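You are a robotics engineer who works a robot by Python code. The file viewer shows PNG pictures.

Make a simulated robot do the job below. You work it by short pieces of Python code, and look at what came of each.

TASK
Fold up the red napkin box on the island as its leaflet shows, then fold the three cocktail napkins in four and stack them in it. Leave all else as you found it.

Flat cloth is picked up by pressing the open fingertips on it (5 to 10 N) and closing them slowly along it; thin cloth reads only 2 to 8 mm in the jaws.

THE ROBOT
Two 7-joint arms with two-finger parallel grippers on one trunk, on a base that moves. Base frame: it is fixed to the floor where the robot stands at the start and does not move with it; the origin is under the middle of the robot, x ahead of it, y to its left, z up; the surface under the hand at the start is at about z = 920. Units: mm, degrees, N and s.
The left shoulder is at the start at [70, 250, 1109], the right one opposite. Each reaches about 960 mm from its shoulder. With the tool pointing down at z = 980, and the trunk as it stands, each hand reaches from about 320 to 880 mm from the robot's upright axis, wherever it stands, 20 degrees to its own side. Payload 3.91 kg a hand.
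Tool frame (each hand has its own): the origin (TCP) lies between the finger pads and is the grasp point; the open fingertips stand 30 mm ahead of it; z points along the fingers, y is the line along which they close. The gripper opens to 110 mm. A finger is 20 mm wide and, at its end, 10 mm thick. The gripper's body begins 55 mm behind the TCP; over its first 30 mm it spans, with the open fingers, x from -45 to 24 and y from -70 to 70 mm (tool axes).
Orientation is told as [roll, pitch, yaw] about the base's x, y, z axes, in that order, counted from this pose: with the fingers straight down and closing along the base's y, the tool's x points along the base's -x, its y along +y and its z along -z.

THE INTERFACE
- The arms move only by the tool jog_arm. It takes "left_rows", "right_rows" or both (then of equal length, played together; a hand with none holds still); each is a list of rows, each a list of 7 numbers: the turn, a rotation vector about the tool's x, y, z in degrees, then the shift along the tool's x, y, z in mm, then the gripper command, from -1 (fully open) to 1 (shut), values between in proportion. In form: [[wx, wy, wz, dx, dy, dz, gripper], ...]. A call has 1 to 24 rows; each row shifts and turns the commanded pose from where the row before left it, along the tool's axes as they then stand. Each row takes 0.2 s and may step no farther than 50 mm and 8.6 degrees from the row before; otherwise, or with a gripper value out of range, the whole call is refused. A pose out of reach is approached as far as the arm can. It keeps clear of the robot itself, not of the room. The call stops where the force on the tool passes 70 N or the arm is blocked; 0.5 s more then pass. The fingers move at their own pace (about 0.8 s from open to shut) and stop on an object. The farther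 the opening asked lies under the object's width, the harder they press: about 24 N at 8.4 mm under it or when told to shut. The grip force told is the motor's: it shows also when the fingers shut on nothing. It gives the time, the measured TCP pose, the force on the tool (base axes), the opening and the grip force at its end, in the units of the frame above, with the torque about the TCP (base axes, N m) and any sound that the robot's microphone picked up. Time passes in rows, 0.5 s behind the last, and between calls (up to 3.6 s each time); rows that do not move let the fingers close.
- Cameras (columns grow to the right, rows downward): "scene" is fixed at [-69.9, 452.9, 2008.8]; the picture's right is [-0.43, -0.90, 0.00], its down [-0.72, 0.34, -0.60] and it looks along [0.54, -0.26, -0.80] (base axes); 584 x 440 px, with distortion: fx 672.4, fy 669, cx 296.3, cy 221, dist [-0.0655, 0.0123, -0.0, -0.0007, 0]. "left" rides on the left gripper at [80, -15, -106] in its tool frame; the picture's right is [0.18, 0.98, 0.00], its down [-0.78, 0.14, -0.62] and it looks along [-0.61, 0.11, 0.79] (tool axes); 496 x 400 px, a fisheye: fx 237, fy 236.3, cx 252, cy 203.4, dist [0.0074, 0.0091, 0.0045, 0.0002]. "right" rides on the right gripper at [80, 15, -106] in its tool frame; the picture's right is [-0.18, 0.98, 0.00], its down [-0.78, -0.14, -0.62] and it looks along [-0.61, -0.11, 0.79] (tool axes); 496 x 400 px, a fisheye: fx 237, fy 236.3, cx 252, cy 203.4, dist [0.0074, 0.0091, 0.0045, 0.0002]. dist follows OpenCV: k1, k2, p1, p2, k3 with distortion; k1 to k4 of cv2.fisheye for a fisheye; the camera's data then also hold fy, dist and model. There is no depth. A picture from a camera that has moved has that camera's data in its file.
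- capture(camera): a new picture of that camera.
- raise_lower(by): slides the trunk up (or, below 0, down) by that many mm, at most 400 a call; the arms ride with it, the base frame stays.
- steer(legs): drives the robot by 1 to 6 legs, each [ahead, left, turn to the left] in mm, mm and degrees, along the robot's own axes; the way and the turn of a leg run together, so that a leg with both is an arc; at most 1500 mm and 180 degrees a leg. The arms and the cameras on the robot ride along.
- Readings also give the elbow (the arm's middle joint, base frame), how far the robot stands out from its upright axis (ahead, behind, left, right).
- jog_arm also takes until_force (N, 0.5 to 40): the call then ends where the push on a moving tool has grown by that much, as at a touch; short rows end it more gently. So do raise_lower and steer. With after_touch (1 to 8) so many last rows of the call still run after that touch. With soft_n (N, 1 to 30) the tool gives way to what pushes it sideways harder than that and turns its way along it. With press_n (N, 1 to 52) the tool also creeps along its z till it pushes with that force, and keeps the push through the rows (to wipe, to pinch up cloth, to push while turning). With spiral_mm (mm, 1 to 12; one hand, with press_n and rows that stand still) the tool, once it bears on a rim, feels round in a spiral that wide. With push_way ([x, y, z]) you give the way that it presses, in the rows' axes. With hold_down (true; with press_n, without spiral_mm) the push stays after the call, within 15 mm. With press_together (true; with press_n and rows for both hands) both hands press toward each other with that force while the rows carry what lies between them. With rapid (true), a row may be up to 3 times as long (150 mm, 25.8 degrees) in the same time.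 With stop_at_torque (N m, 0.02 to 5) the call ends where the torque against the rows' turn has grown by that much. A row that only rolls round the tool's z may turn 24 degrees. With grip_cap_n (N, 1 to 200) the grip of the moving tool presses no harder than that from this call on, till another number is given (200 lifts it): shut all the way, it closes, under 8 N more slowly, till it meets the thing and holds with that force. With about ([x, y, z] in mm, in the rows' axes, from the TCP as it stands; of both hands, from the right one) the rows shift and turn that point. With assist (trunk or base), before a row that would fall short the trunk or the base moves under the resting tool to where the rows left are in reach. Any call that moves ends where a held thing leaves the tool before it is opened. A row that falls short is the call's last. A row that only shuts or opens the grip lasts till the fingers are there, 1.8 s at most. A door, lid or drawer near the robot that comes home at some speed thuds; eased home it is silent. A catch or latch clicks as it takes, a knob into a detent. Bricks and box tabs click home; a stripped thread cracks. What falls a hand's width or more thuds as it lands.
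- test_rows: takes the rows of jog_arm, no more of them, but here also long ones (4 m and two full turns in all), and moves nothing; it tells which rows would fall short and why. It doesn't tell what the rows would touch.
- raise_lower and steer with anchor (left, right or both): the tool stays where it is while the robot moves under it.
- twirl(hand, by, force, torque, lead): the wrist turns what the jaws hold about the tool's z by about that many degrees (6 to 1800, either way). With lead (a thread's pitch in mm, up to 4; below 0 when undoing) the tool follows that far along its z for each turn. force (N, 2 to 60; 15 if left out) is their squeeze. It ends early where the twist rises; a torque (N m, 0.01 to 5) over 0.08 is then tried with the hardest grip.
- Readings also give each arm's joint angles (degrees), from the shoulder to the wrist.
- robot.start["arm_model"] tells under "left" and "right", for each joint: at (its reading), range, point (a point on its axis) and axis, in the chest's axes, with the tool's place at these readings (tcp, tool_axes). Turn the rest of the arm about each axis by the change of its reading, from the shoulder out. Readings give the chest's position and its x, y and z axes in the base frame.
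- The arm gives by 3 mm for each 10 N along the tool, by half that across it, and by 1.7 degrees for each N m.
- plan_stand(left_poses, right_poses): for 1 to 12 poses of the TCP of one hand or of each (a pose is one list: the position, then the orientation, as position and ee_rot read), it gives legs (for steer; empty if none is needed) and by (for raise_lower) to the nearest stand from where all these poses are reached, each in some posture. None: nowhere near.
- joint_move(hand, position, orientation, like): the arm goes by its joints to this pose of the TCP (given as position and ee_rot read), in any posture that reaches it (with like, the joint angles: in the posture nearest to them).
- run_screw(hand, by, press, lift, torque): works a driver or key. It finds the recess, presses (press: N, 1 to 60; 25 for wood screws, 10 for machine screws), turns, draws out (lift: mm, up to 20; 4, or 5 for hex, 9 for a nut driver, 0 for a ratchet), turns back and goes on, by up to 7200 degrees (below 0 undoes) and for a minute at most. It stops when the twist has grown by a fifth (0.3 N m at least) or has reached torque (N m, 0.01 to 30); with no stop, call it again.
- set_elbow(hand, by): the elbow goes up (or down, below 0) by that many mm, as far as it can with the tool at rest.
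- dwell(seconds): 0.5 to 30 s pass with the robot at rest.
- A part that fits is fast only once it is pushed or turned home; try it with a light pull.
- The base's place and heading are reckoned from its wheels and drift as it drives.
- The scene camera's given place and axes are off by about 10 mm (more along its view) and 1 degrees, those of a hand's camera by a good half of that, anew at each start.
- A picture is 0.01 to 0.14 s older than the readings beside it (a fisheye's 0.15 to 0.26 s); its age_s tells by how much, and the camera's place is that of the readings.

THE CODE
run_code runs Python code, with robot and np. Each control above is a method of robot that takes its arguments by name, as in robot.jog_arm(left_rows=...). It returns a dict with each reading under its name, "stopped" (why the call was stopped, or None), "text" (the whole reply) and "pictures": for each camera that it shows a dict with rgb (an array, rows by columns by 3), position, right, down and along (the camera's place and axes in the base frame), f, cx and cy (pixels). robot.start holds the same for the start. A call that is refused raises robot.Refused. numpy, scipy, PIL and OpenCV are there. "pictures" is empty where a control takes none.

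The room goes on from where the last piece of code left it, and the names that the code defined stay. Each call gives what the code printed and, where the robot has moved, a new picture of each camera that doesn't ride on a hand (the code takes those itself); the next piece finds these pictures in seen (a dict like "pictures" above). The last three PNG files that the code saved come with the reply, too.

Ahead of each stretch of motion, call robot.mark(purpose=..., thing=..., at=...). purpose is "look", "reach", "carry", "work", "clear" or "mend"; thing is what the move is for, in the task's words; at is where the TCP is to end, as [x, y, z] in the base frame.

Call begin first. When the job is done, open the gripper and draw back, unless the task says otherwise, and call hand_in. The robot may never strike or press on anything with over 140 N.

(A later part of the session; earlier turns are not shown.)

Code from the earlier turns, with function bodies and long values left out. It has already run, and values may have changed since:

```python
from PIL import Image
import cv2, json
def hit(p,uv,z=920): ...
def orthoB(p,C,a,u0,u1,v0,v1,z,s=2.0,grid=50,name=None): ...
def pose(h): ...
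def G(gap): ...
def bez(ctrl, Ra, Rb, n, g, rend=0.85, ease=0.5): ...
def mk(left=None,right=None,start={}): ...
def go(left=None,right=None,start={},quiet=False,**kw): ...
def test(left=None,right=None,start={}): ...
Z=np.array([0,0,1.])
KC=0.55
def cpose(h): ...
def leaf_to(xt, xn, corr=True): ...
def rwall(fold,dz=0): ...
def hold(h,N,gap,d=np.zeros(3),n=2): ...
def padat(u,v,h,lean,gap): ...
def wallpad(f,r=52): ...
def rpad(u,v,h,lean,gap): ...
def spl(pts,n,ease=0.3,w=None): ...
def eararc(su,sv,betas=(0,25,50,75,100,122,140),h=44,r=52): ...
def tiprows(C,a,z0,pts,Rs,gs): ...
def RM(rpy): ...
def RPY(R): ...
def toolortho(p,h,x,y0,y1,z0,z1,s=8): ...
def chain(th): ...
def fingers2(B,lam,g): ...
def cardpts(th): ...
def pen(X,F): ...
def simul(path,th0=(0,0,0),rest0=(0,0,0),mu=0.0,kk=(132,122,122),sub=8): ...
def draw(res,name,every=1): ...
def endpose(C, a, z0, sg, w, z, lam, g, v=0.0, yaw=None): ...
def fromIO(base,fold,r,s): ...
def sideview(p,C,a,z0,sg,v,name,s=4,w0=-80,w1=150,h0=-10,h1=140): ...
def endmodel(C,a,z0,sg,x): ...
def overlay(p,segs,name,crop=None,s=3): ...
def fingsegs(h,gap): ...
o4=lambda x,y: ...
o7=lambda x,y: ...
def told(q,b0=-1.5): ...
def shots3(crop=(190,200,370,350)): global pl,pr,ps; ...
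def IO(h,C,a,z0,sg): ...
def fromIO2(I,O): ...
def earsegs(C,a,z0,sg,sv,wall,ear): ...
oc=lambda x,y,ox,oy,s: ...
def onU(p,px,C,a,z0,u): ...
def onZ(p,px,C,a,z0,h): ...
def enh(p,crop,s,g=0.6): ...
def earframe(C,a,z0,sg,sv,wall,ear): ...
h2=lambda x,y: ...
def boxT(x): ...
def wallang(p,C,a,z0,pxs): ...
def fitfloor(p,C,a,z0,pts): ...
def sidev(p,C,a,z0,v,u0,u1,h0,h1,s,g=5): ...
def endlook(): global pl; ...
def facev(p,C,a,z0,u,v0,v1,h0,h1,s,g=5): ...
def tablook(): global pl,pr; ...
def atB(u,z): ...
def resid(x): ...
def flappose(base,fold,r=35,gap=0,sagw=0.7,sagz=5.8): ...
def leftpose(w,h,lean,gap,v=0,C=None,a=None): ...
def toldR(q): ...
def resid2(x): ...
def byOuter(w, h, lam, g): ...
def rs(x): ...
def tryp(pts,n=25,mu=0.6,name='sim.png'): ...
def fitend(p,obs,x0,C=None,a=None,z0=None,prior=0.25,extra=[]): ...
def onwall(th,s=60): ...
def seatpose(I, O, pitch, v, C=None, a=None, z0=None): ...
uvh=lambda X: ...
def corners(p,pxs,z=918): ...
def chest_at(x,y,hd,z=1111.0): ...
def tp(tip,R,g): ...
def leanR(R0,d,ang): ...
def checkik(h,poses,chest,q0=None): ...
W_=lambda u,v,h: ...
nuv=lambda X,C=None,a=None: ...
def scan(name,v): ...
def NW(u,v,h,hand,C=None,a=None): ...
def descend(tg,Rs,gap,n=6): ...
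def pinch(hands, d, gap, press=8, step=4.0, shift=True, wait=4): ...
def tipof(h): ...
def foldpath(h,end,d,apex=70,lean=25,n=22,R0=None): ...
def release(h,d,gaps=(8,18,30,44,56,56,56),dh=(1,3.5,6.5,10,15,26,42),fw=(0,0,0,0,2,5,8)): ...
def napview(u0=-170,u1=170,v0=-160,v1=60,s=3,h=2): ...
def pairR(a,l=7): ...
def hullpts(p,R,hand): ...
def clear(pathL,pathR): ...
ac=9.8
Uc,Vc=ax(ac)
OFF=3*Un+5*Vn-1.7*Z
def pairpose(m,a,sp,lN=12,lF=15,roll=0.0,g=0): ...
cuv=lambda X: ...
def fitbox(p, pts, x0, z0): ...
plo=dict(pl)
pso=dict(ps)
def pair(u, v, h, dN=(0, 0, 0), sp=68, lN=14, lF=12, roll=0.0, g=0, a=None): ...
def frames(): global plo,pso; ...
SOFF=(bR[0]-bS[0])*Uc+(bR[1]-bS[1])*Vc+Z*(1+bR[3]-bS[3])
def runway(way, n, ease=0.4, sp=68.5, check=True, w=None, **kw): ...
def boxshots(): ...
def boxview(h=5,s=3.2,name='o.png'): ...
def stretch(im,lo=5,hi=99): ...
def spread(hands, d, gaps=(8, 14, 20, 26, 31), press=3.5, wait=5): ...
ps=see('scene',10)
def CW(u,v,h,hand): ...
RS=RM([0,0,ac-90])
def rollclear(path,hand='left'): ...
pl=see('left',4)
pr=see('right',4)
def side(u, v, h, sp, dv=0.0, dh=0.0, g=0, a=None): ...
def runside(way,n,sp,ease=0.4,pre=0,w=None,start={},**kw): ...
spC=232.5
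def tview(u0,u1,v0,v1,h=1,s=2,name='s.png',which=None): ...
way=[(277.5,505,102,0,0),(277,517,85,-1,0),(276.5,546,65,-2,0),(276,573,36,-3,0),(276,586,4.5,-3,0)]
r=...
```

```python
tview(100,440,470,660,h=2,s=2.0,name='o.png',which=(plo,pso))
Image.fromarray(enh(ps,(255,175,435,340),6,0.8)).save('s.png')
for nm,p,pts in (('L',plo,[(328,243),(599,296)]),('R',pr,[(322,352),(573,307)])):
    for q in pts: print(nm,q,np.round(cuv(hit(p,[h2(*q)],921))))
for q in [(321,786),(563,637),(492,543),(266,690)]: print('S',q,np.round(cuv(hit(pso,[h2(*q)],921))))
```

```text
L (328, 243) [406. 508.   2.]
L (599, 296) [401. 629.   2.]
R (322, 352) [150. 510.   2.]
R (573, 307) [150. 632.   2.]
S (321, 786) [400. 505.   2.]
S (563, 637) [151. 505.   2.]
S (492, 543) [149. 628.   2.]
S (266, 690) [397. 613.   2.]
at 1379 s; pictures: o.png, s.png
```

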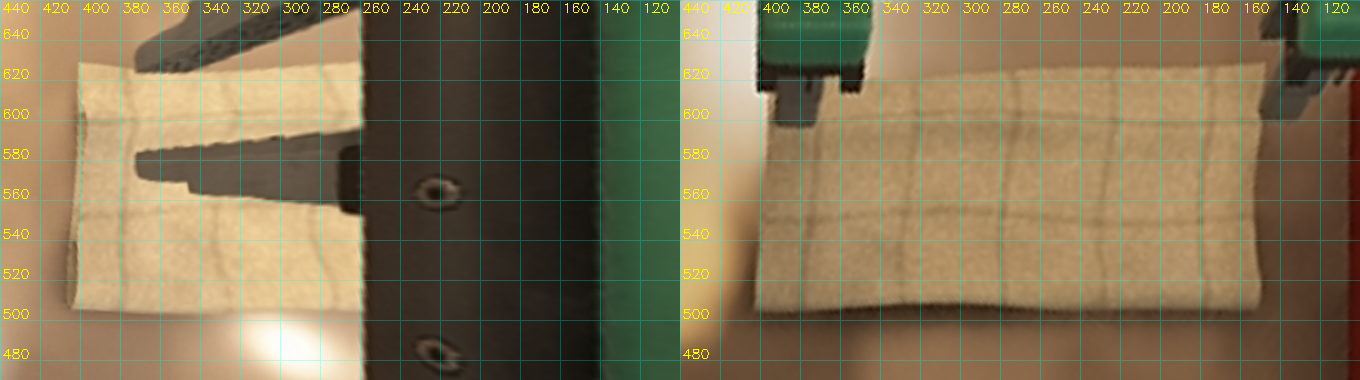

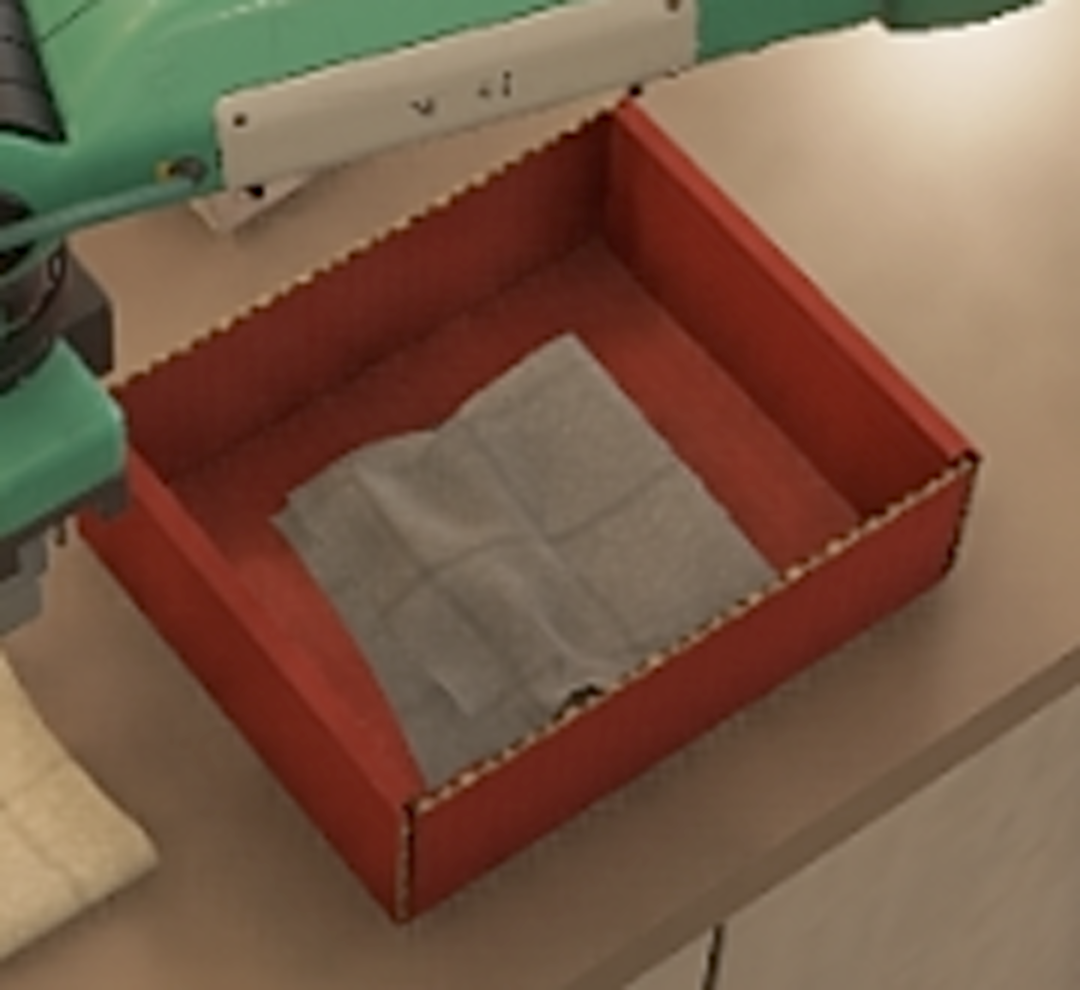

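```python
c=lambda x,y:oc(x,y,255,175,6)
pts=[((1,-1,1),c(406,803)),((1,-1,0),c(403,923)),((-1,-1,1),c(979,457)),((-1,-1,0),c(950,574)),((-1,1,1),c(630,96))]
bx=fitbox(pso,pts,(0,535),919)
for q,hh in [((572,333),20),((272,518),6),((290,495),10),((428,785),6),((470,715),10),((778,572),20)]: print(q,np.round(cuv(hit(pso,[c(*q)],919+hh))))
print(np.round(cuv(hit(pr,[h2(221,524)],919+69))),np.round(cuv(hit(pr,[h2(261,432)],919))))
```

```text
[ -7.1 535.9   9.3  -4.3] 0.9
(572, 333) [-63. 580.  20.]
(272, 518) [ 53. 585.   6.]
(290, 495) [ 45. 587.  10.]
(428, 785) [ 71. 478.   6.]
(470, 715) [ 47. 489.  10.]
(778, 572) [-59. 470.  20.]
[104. 450.  69.] [106. 447.   0.]
at 1379 s; pictures: none, as the robot has not moved
```

```python
BX=np.array([-4.0,536.0])
lN,lF=11.5,2.0
tL,tR=pair(375,561,34,sp=83,lN=lN,lF=lF,g=36)
# left leans: come in along its own axis
pL0,RL0=pose('left'); pR0,RR0=pose('right')
pathL=bez([pL0,pL0+Z*10-Vc*50,tL[0]+Z*14-Vc*10,tL[0]],RL0,tL[1],15,G(36),rend=0.8,ease=0.5)
pathR=bez([pR0,pR0+Z*25+Uc*60+Vc*15,tR[0]+Z*25-Uc*50+Vc*25,tR[0]],RR0,tR[1],15,G(36),rend=0.8,ease=0.5)
print(clear(pathL,pathR)); test(pathL,pathR)
print([np.round(cuv(p[0]+30*p[1][:,2])).tolist() for p in pathR])
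```

```text
[79, 76, 76, 69, 55, 40, 28, 16, 3, 9, 18, 15, 16, 14, 9]
every row is in reach
[[168.0, 602.0, 56.0], [178.0, 604.0, 59.0], [191.0, 607.0, 61.0], [207.0, 609.0, 63.0], [223.0, 612.0, 64.0], [241.0, 614.0, 64.0], [259.0, 615.0, 63.0], [278.0, 616.0, 61.0], [296.0, 617.0, 58.0], [314.0, 616.0, 55.0], [330.0, 615.0, 51.0], [345.0, 612.0, 46.0], [357.0, 609.0, 42.0], [368.0, 606.0, 38.0], [375.0, 602.0, 34.0]]
at 1379 s; pictures: scene
```

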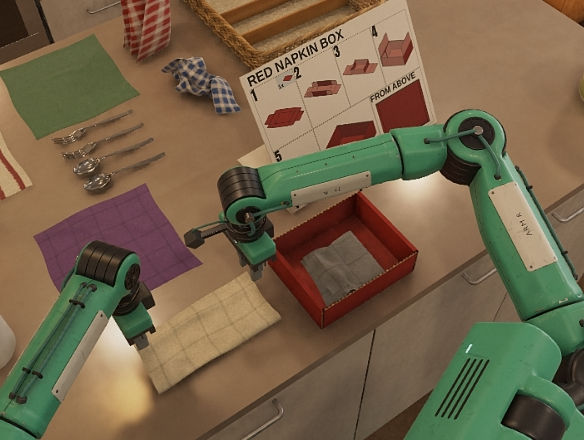

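```python
lN,lF,spc=12.5,2.5,83
tL,tR=pair(375,561,34,sp=spc,lN=lN,lF=lF,g=36)
pathL=bez([pL0,pL0+Z*8-Vc*70,tL[0]+Z*14-Vc*16,tL[0]],RL0,tL[1],12,G(36),rend=0.92,ease=0.4); pathL+=[pathL[-1]]*5
pathR=bez([pR0,pR0+Z*20+Uc*50+Vc*20,tR[0]+Z*25-Uc*45+Vc*40,tR[0]],RR0,tR[1],17,G(36),rend=0.65,ease=0.5)
c_=clear(pathL,pathR); print(c_); t=test(pathL,pathR)['text']
if min(c_)>=10 and 'every row is in reach' in t:
    robot.mark(purpose='reach',thing='cream cocktail napkin',at=[float(x) for x in tR[0]-Z*28])
    go(pathL,pathR); shots3(); frames()
    print(np.round(cuv(tipof('left')-OFF)),np.round(cuv(tipof('right'))))
    tview(320,440,480,660,h=2,s=3.5,name='s.png',which=(plo,pr))
```

```text
[82, 82, 88, 82, 69, 58, 53, 43, 39, 48, 47, 35, 29, 25, 20, 15, 12]
every row is in reach
t 1382.9 stopped: None
  left p [446.3, 460.8, 980.3] rpy [0.3, -12.6, 9.8] F [0.0, -0.1, -0.7] M [0.0, 0.0, 0.03] gap 36.2 gf 0.2 
     q [108.1, 50.6, -101.5, 123.3, 88.5, -82.2, 72.3] elb [206.0, 763.1, 1191.0]
  right p [531.7, 472.6, 983.4] rpy [-0.1, -2.6, -170.2] F [0.5, -0.2, 0.2] M [0.03, 0.06, -0.03] gap 35.8 gf 0.0 
     q [106.2, -14.6, -105.9, 55.7, -63.3, 83.8, 66.6] elb [433.9, 116.1, 1213.2]
   left joints allow a turn about the tool's z of: [160.0, -100.0] | right joints allow a turn about the tool's z of: [110.0, -170.0] | stops so far: 4, the hardest at 116 N
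[375. 520.  34.] [375. 603.  34.]
at 1383 s; pictures: scene, l.png, r.png, s.png
```

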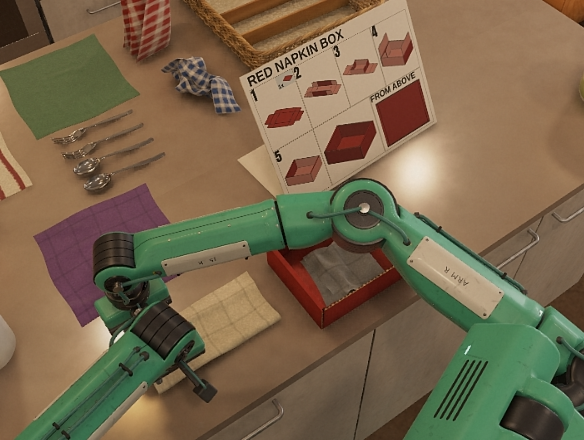

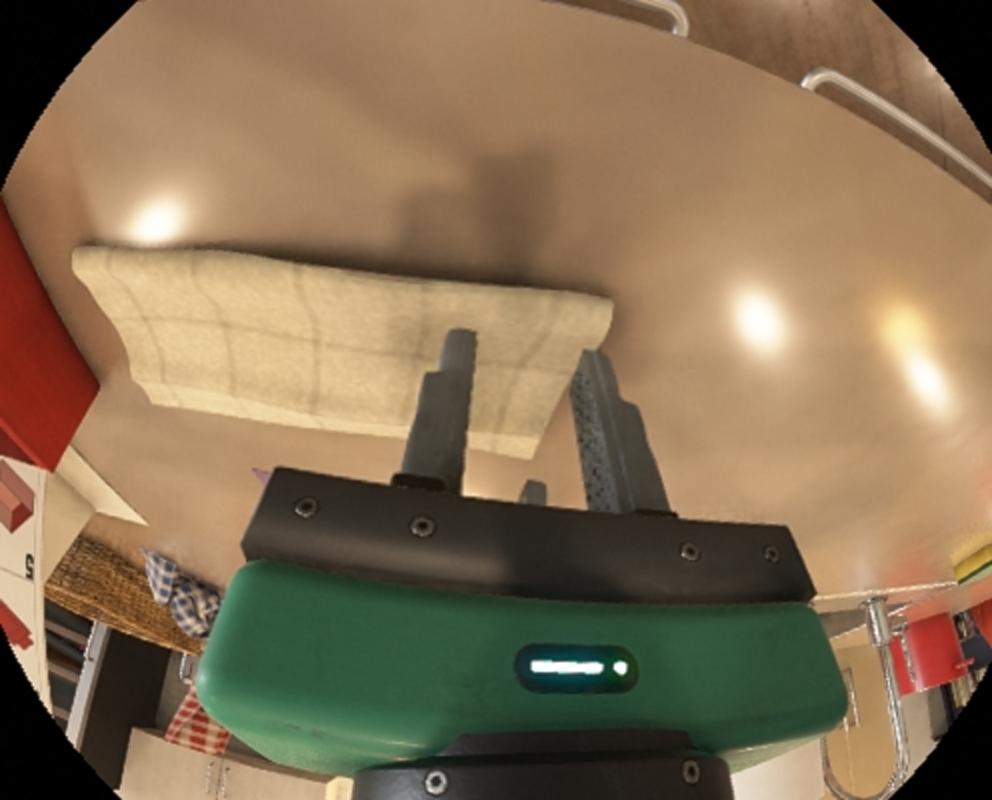

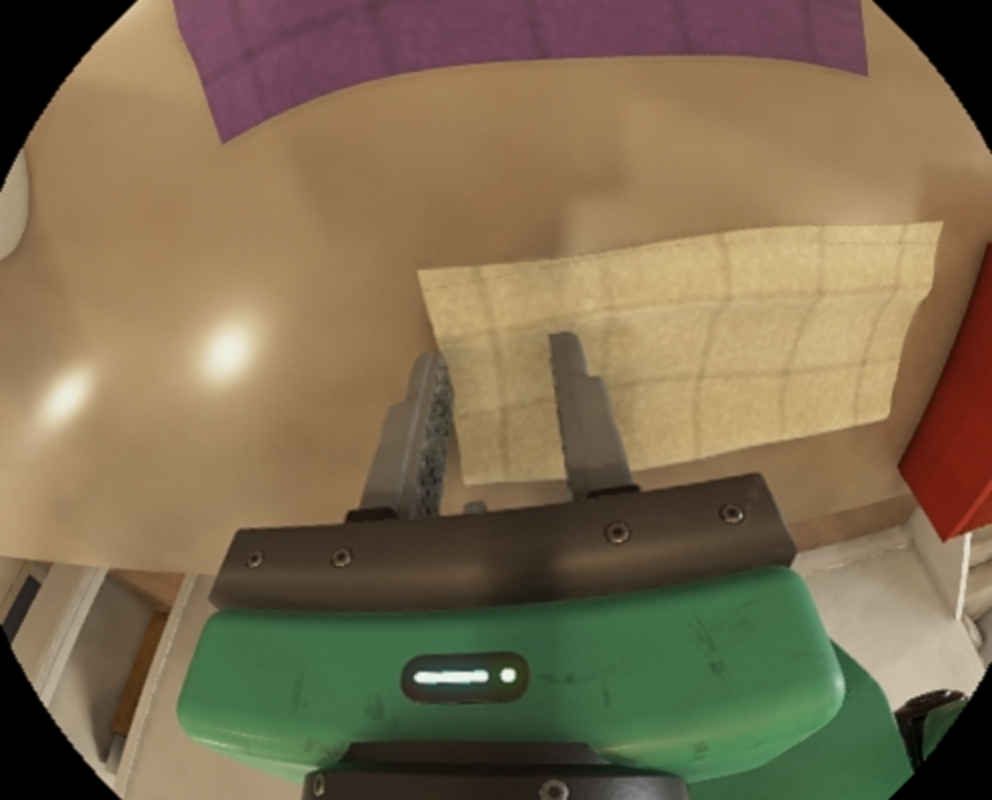

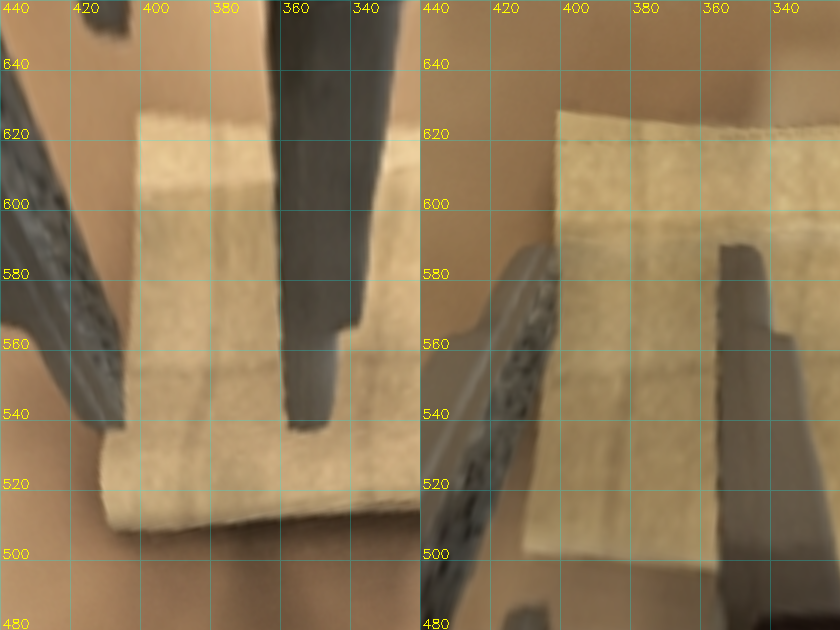

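```python
spc=82
tL,tR=pair(374,559.5,7,sp=spc,lN=lN,lF=lF,g=36)
print(clear([tL],[tR]))
robot.mark(purpose='reach',thing='cream cocktail napkin',at=[float(x) for x in tR[0]])
descend({'left':tL[0]+30*tL[1][:,2],'right':tR[0]+30*tR[1][:,2]},{'left':tL[1],'right':tR[1]},36,n=4)
r=pinch(['left','right'],-Uc,36,press=10)
shots3(); frames()
print(np.round(cuv(tipof('left')-OFF),1),np.round(cuv(tipof('right')),1))
```

```text
[11]
t 1392.1 stopped: None
  left p [449.9, 443.6, 950.6] rpy [0.1, -12.4, 9.7] F [-1.7, 1.7, 10.0] M [-0.01, 0.07, 0.02] gap 2.7 gf 23.9 
     q [104.3, 48.0, -102.3, 122.9, 84.9, -80.2, 74.9] elb [225.0, 754.1, 1176.9]
  right p [531.3, 455.4, 950.4] rpy [0.0, -2.3, -170.0] F [-0.1, 2.1, 10.0] M [0.1, -0.03, -0.01] gap 2.2 gf 7.2 
     q [104.3, -12.0, -107.6, 60.6, -65.3, 80.4, 68.0] elb [444.9, 100.1, 1200.9]
   left joints allow a turn about the tool's z of: [160.0, -100.0] | right joints allow a turn about the tool's z of: [110.0, -170.0] | stops so far: 4, the hardest at 116 N
[357.7 520.2   4. ] [358.3 599.9   1.4]
at 1392 s; pictures: scene, l.png, r.png, s.png
```

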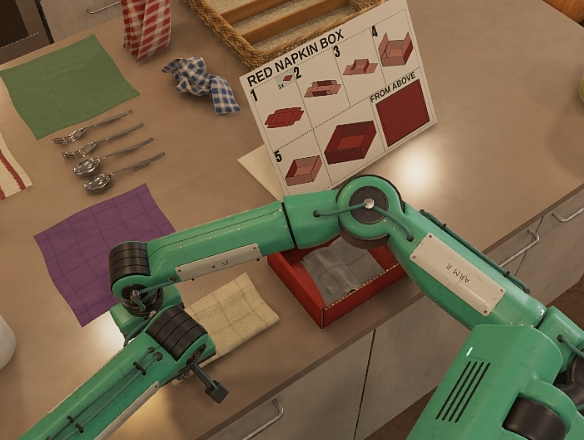

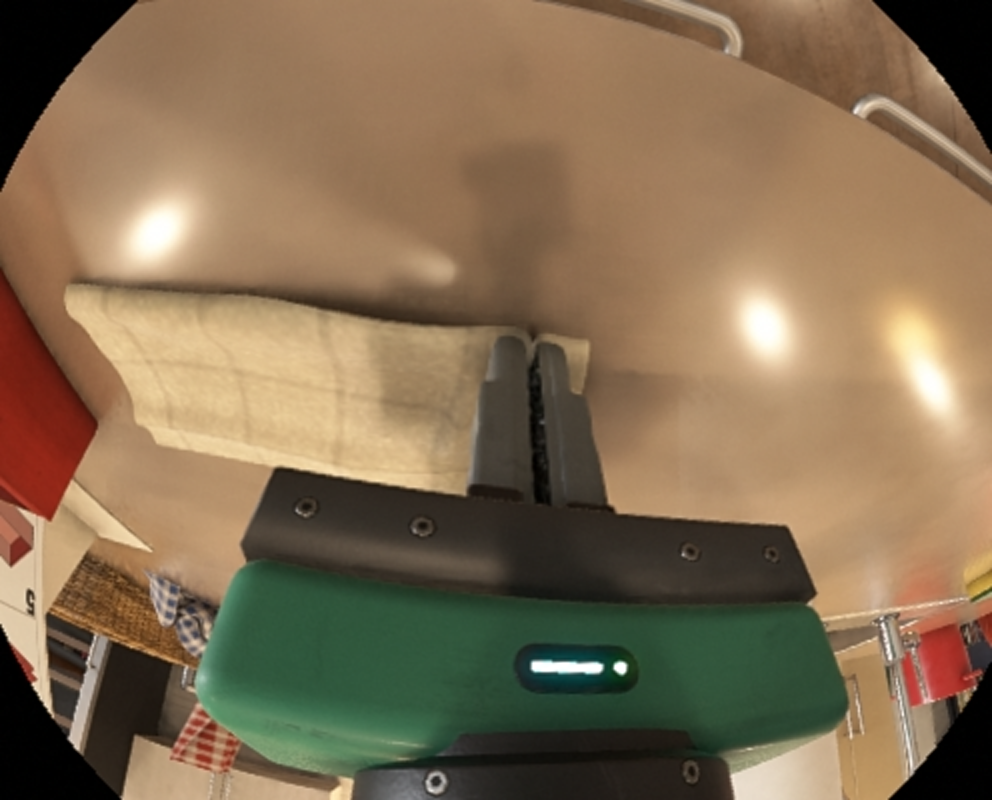

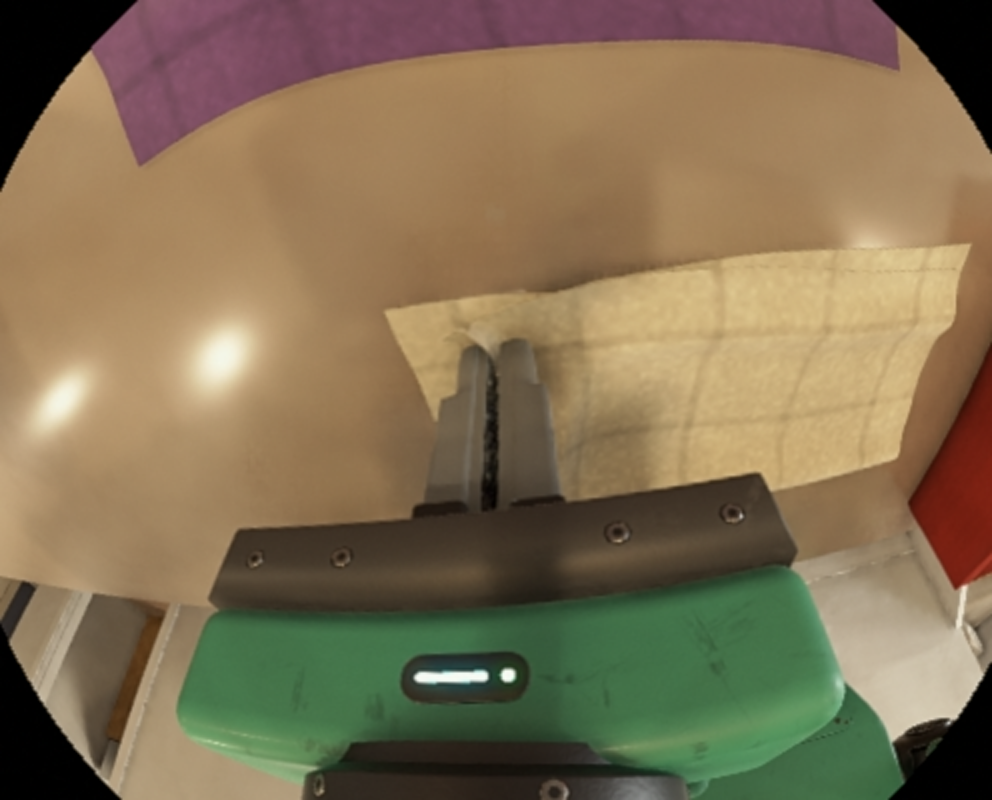

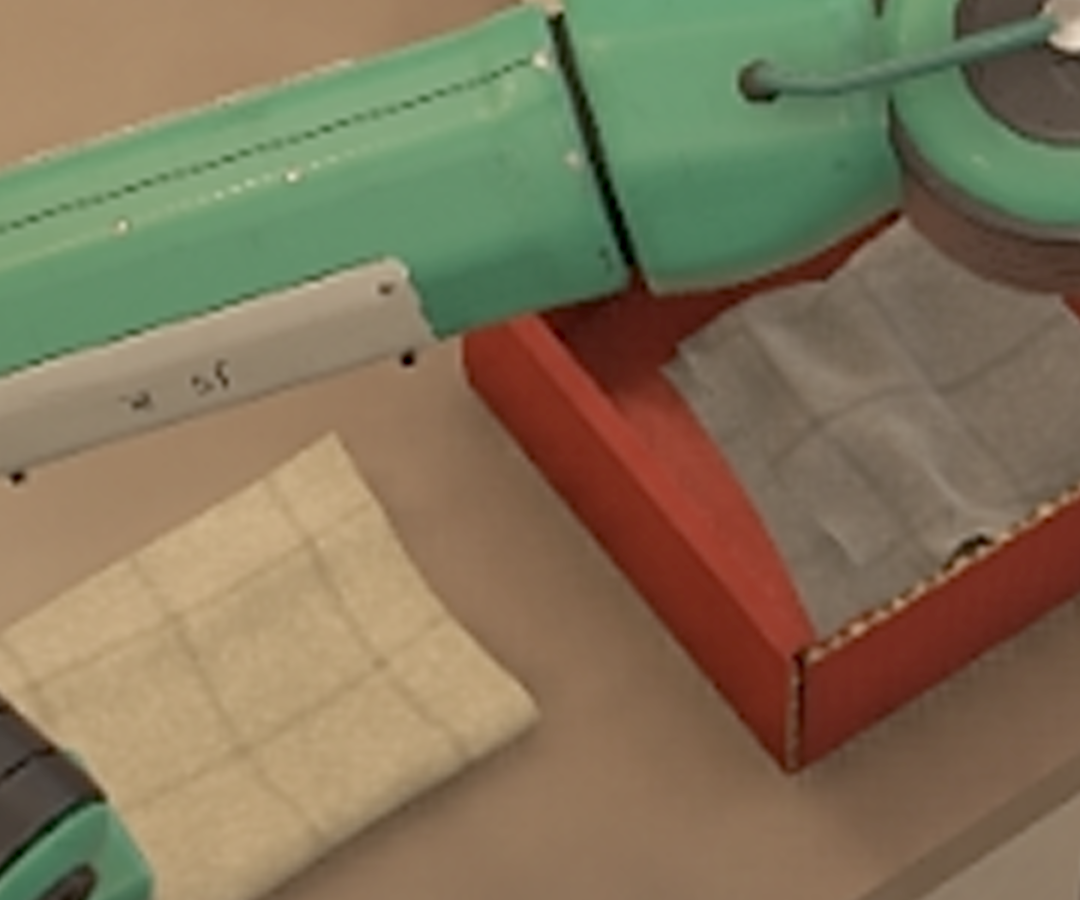

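```python
def runway2(way,n,ease=0.4,sp=80,pre=0,w=None,start={},**kw):
    pp=spl(way,n,ease,w)
    prs=[pair(q[0],q[1],q[2],(q[3],0,q[4]),np.sqrt(sp**2-q[3]**2-q[4]**2),q[5],q[6],q[7]) for q in pp]
    pL_=[a for a,b in prs]; pR_=[b for a,b in prs]
    if pre:
        pL_=[(*pose('left'),1.0)]*pre+pL_; pR_=[(*pose('right'),1.0)]*pre+pR_
    c=clear(pL_,pR_); t=robot.test_rows(**mk(pL_,pR_,start))['text']
    if min(c)<7 or 'every row is in reach' not in t: print(c,t); return None
    r=go(left=pL_,right=pR_,start=start,**kw); print('tips',np.round(cuv(tipof('left')-OFF)),np.round(cuv(tipof('right'))),min(c)); return r
E=[0,0,12.5,2.5,0]
way=[[358,560,4]+E,[352,559,55]+E,[322,555,135]+E,[255,545,208]+E,[165,530,243]+E]
robot.mark(purpose='carry',thing='cream cocktail napkin',at=[float(x) for x in CW(165,570,273,'right')])
r=runway2(way,20,ease=0.7,sp=80.5,pre=2)
shots3((190,170,400,350)); frames()
```

```text
t 1397.6 stopped: None
  left p [452.4, 248.7, 1184.7] rpy [-0.4, -12.7, 9.8] F [1.2, 0.3, -0.6] M [-0.02, -0.01, 0.02] gap 2.6 gf 23.8 
     q [123.4, 19.2, -87.2, 102.6, 111.0, -94.4, 84.5] elb [300.0, 592.9, 1323.1]
  right p [536.3, 258.6, 1187.6] rpy [-0.2, -2.8, -170.5] F [-1.1, -0.2, 0.0] M [0.01, 0.03, -0.03] gap 2.2 gf 7.3 
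     q [123.7, 14.9, -97.9, 80.2, -55.7, 97.7, 65.8] elb [429.2, -91.1, 1325.9]
   left joints allow a turn about the tool's z of: [160.0, -120.0] | right joints allow a turn about the tool's z of: [130.0, -170.0] | stops so far: 4, the hardest at 116 N
tips [165. 490. 238.] [164. 571. 239.] 8
at 1398 s; pictures: scene, l.png, r.png, s.png
```

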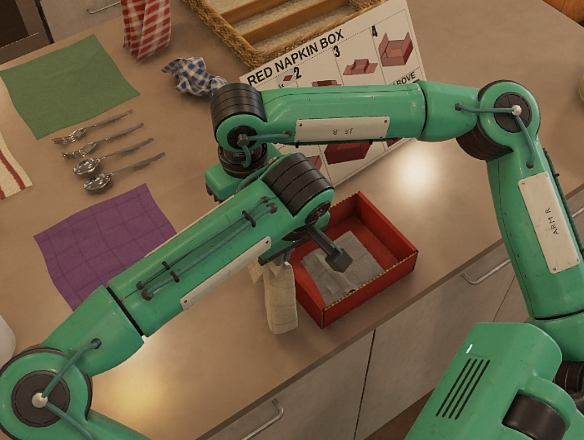

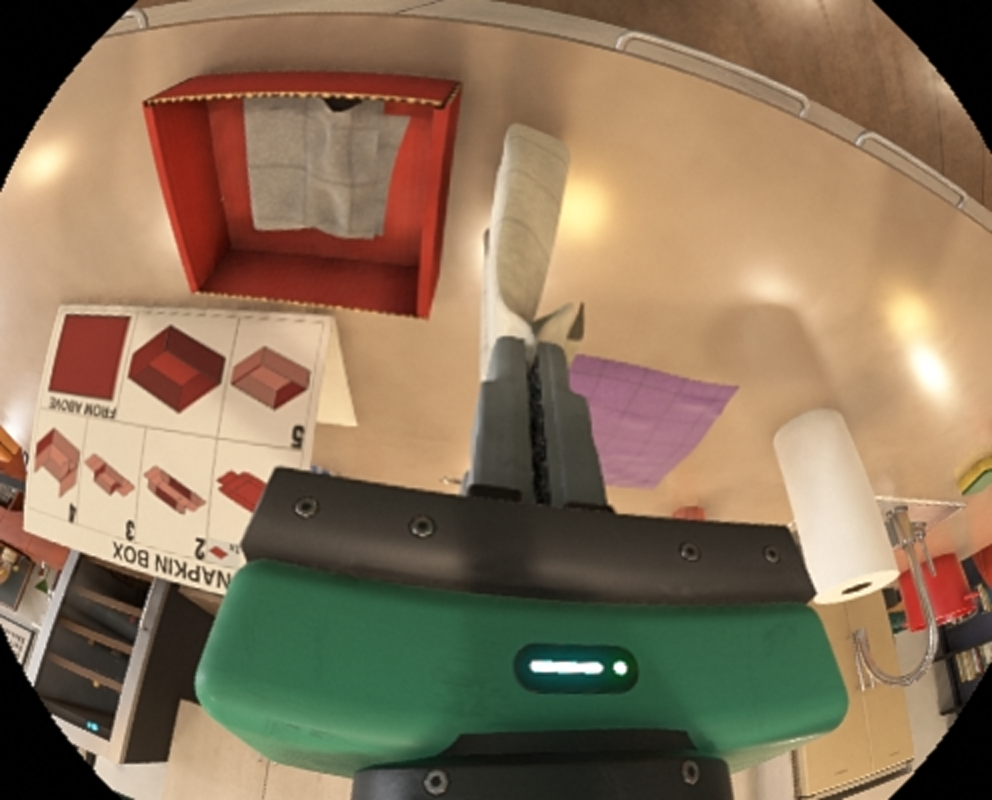

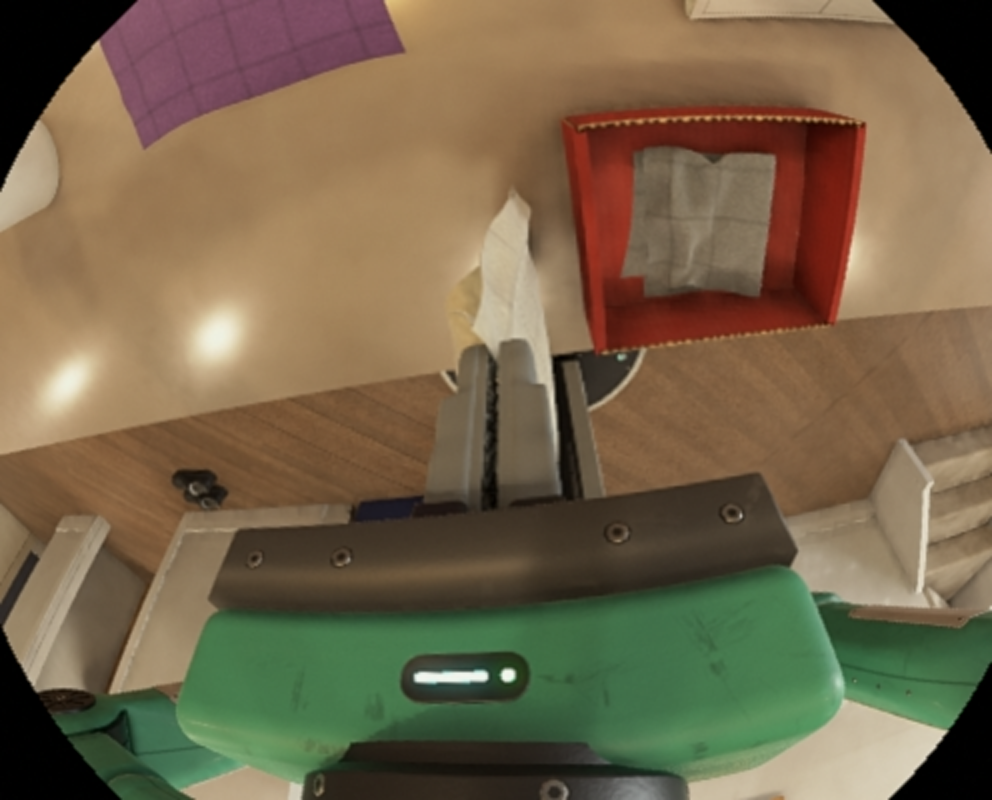

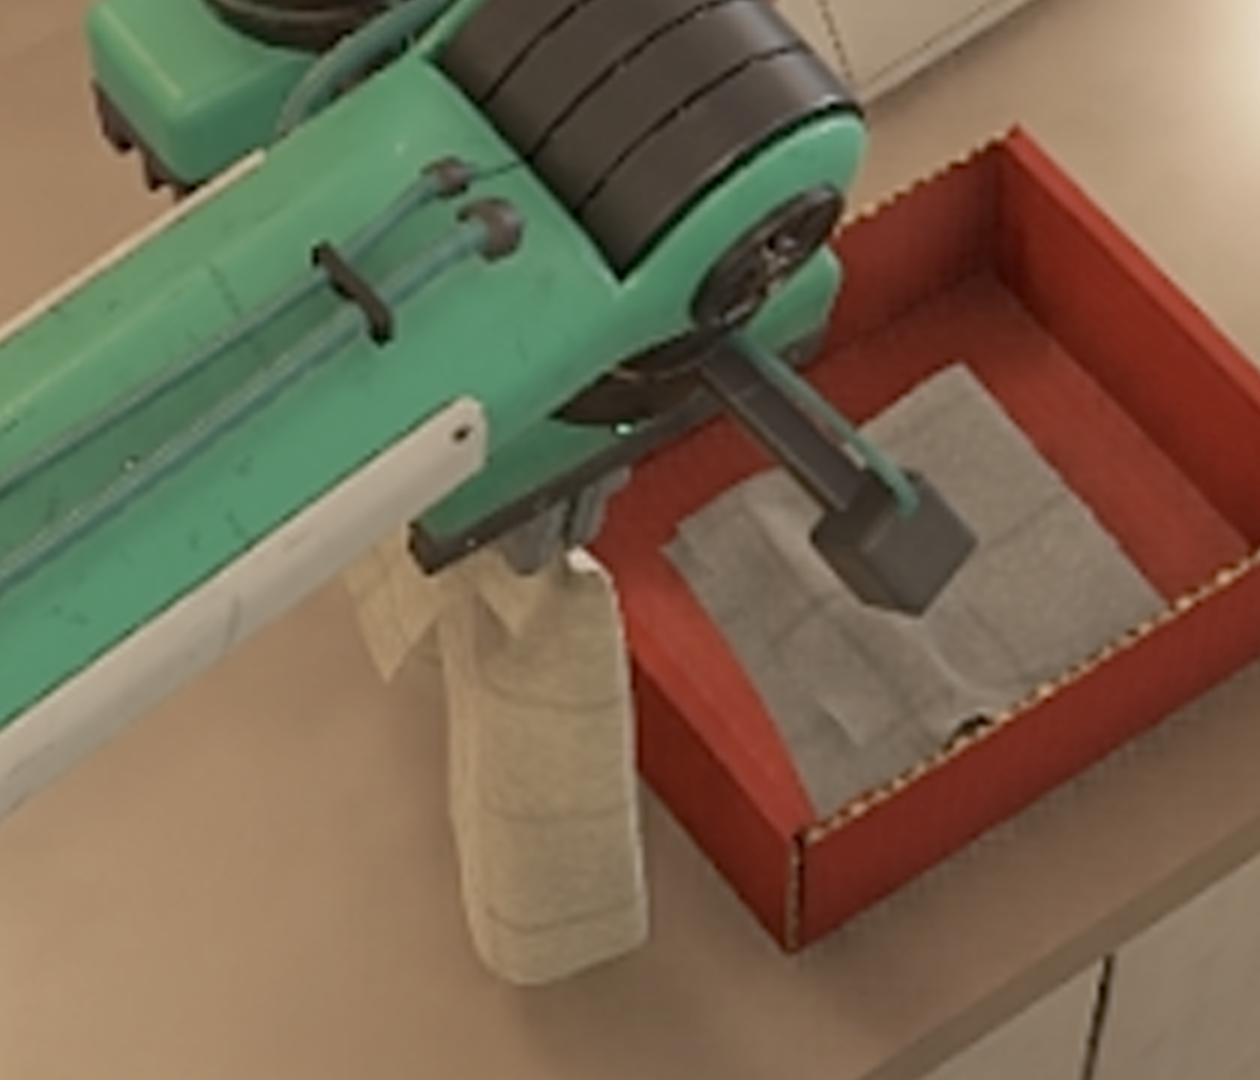

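```python
for hh in (20,35,50):
    print(hh,'L',[np.round(cuv(hit(plo,[h2(*q)],919+hh)))[:2].tolist() for q in [(515,124),(540,130),(568,148),(486,230)]],
      'R',[np.round(cuv(hit(pr,[h2(*q)],919+hh)))[:2].tolist() for q in [(513,188),(530,208)]],
      'S',[np.round(cuv(hit(pso,[oc(*q,190,170,6)],919+hh)))[:2].tolist() for q in [(645,935),(530,985),(478,960),(455,810)]])
Image.fromarray(enh(pl,(215,45,315,195),7,0.9)).save('l.png'); Image.fromarray(enh(pr,(205,80,305,230),7,0.9)).save('r.png')
boxview(8,2.4)
```

```text
20 L [[150.0, 472.0], [168.0, 473.0], [190.0, 482.0], [143.0, 563.0]] R [[151.0, 575.0], [141.0, 557.0]] S [[142.0, 469.0], [179.0, 475.0], [187.0, 491.0], [164.0, 537.0]]
35 L [[150.0, 467.0], [167.0, 468.0], [188.0, 477.0], [143.0, 555.0]] R [[151.0, 578.0], [141.0, 561.0]] S [[147.0, 463.0], [183.0, 468.0], [191.0, 484.0], [168.0, 529.0]]
50 L [[149.0, 463.0], [166.0, 464.0], [186.0, 472.0], [143.0, 546.0]] R [[150.0, 582.0], [141.0, 566.0]] S [[151.0, 456.0], [187.0, 462.0], [195.0, 477.0], [173.0, 522.0]]
at 1398 s; pictures: l.png, r.png, o.png
```

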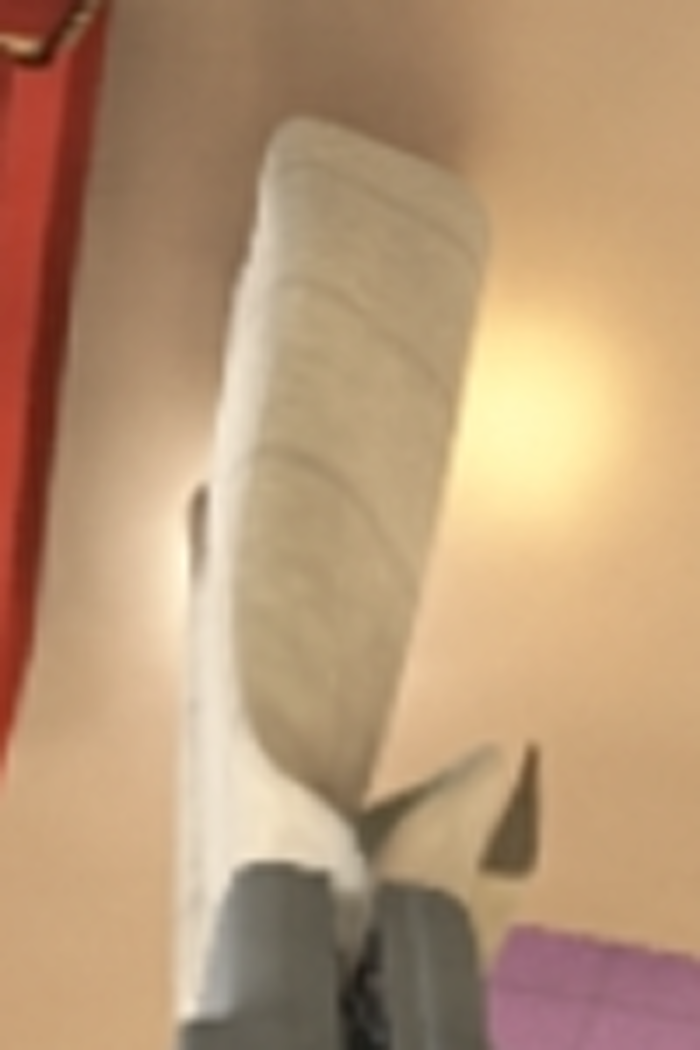

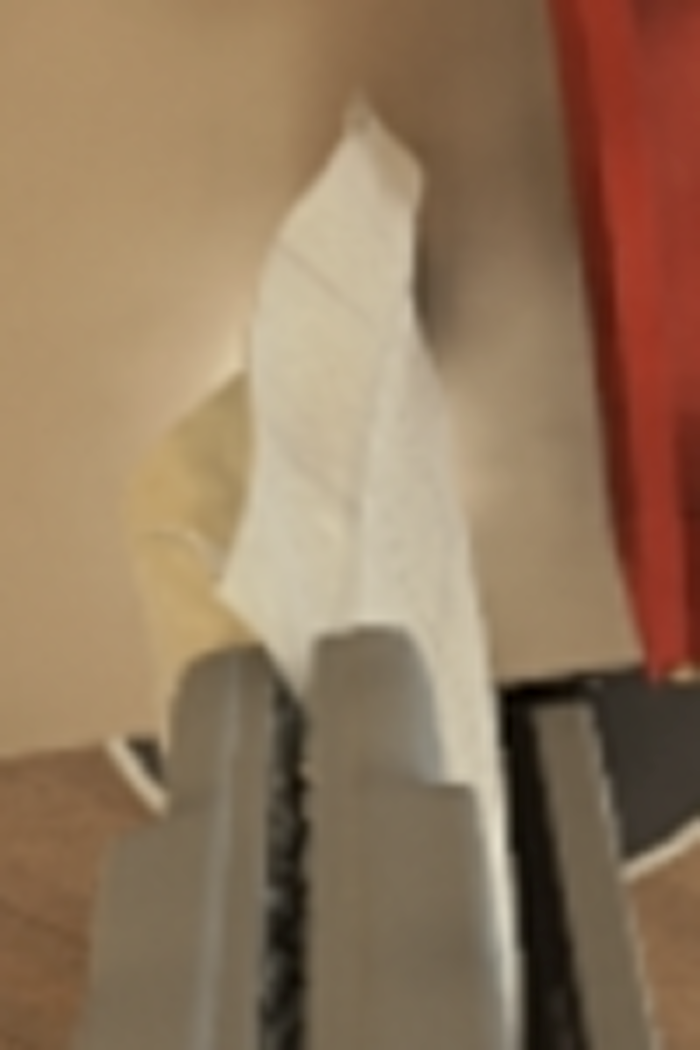

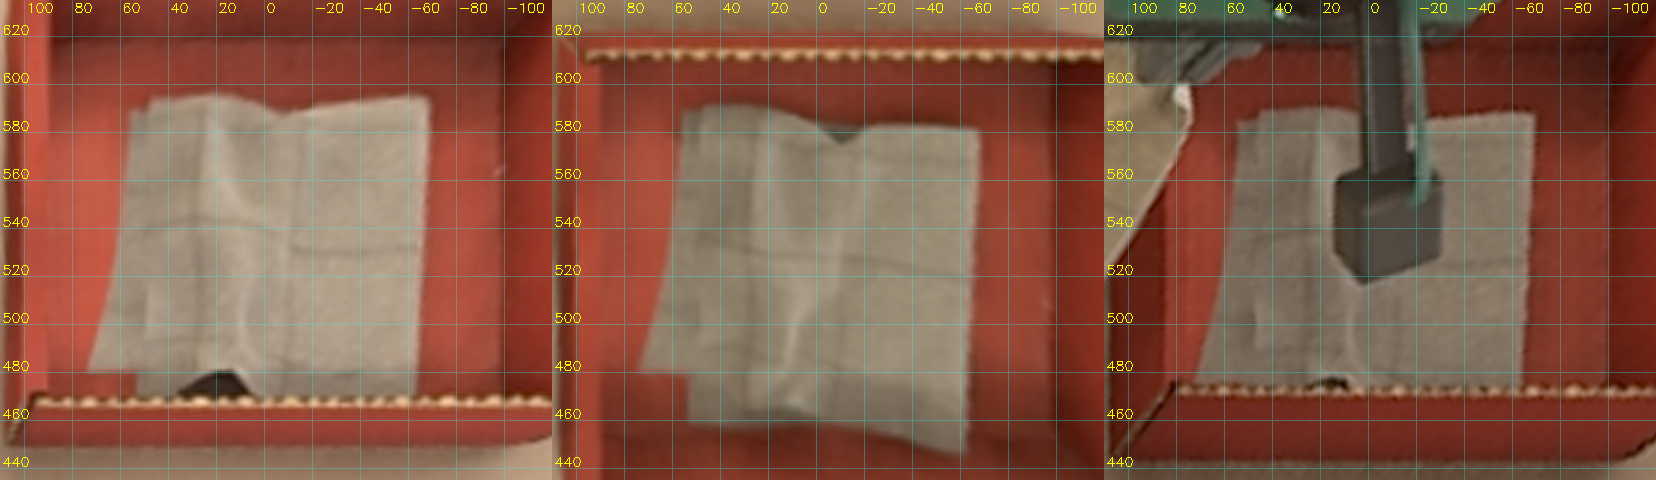

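```python
Lq=[12.5,2.5,0]
way=[[165,530,241,0,0]+Lq,[95,532,228,1,-6]+Lq,[20,532,186,4,-5]+Lq,[-45,532,146,6,-3.5]+Lq]
robot.mark(purpose='carry',thing='cream cocktail napkin',at=[float(x) for x in CW(-48,572,177,'right')])
r=runway2(way,20,ease=0.6,sp=81.5)
boxshots(); boxview(8,2.4)
```

```text
t 1402.5 stopped: None
  left p [489.8, 43.9, 1089.2] rpy [0.4, -12.6, 9.7] F [2.1, 0.2, -0.4] M [-0.04, -0.05, 0.02] gap 2.6 gf 24.5 
     q [116.9, -10.2, -92.7, 81.5, 104.4, -87.3, 90.7] elb [363.2, 398.0, 1288.0]
  right p [573.6, 48.8, 1096.8] rpy [-0.1, -2.5, -170.0] F [-1.9, -0.1, -0.4] M [0.01, 0.07, -0.03] gap 2.2 gf 7.1 
     q [119.4, 43.1, -103.4, 99.4, -66.1, 95.0, 54.7] elb [401.0, -274.1, 1258.0]
   left joints allow a turn about the tool's z of: [170.0, -90.0] | right joints allow a turn about the tool's z of: [130.0, -160.0] | stops so far: 4, the hardest at 116 N
tips [-43. 492. 143.] [-49. 572. 148.] 9
at 1403 s; pictures: scene, r.png, s.png, o.png
```

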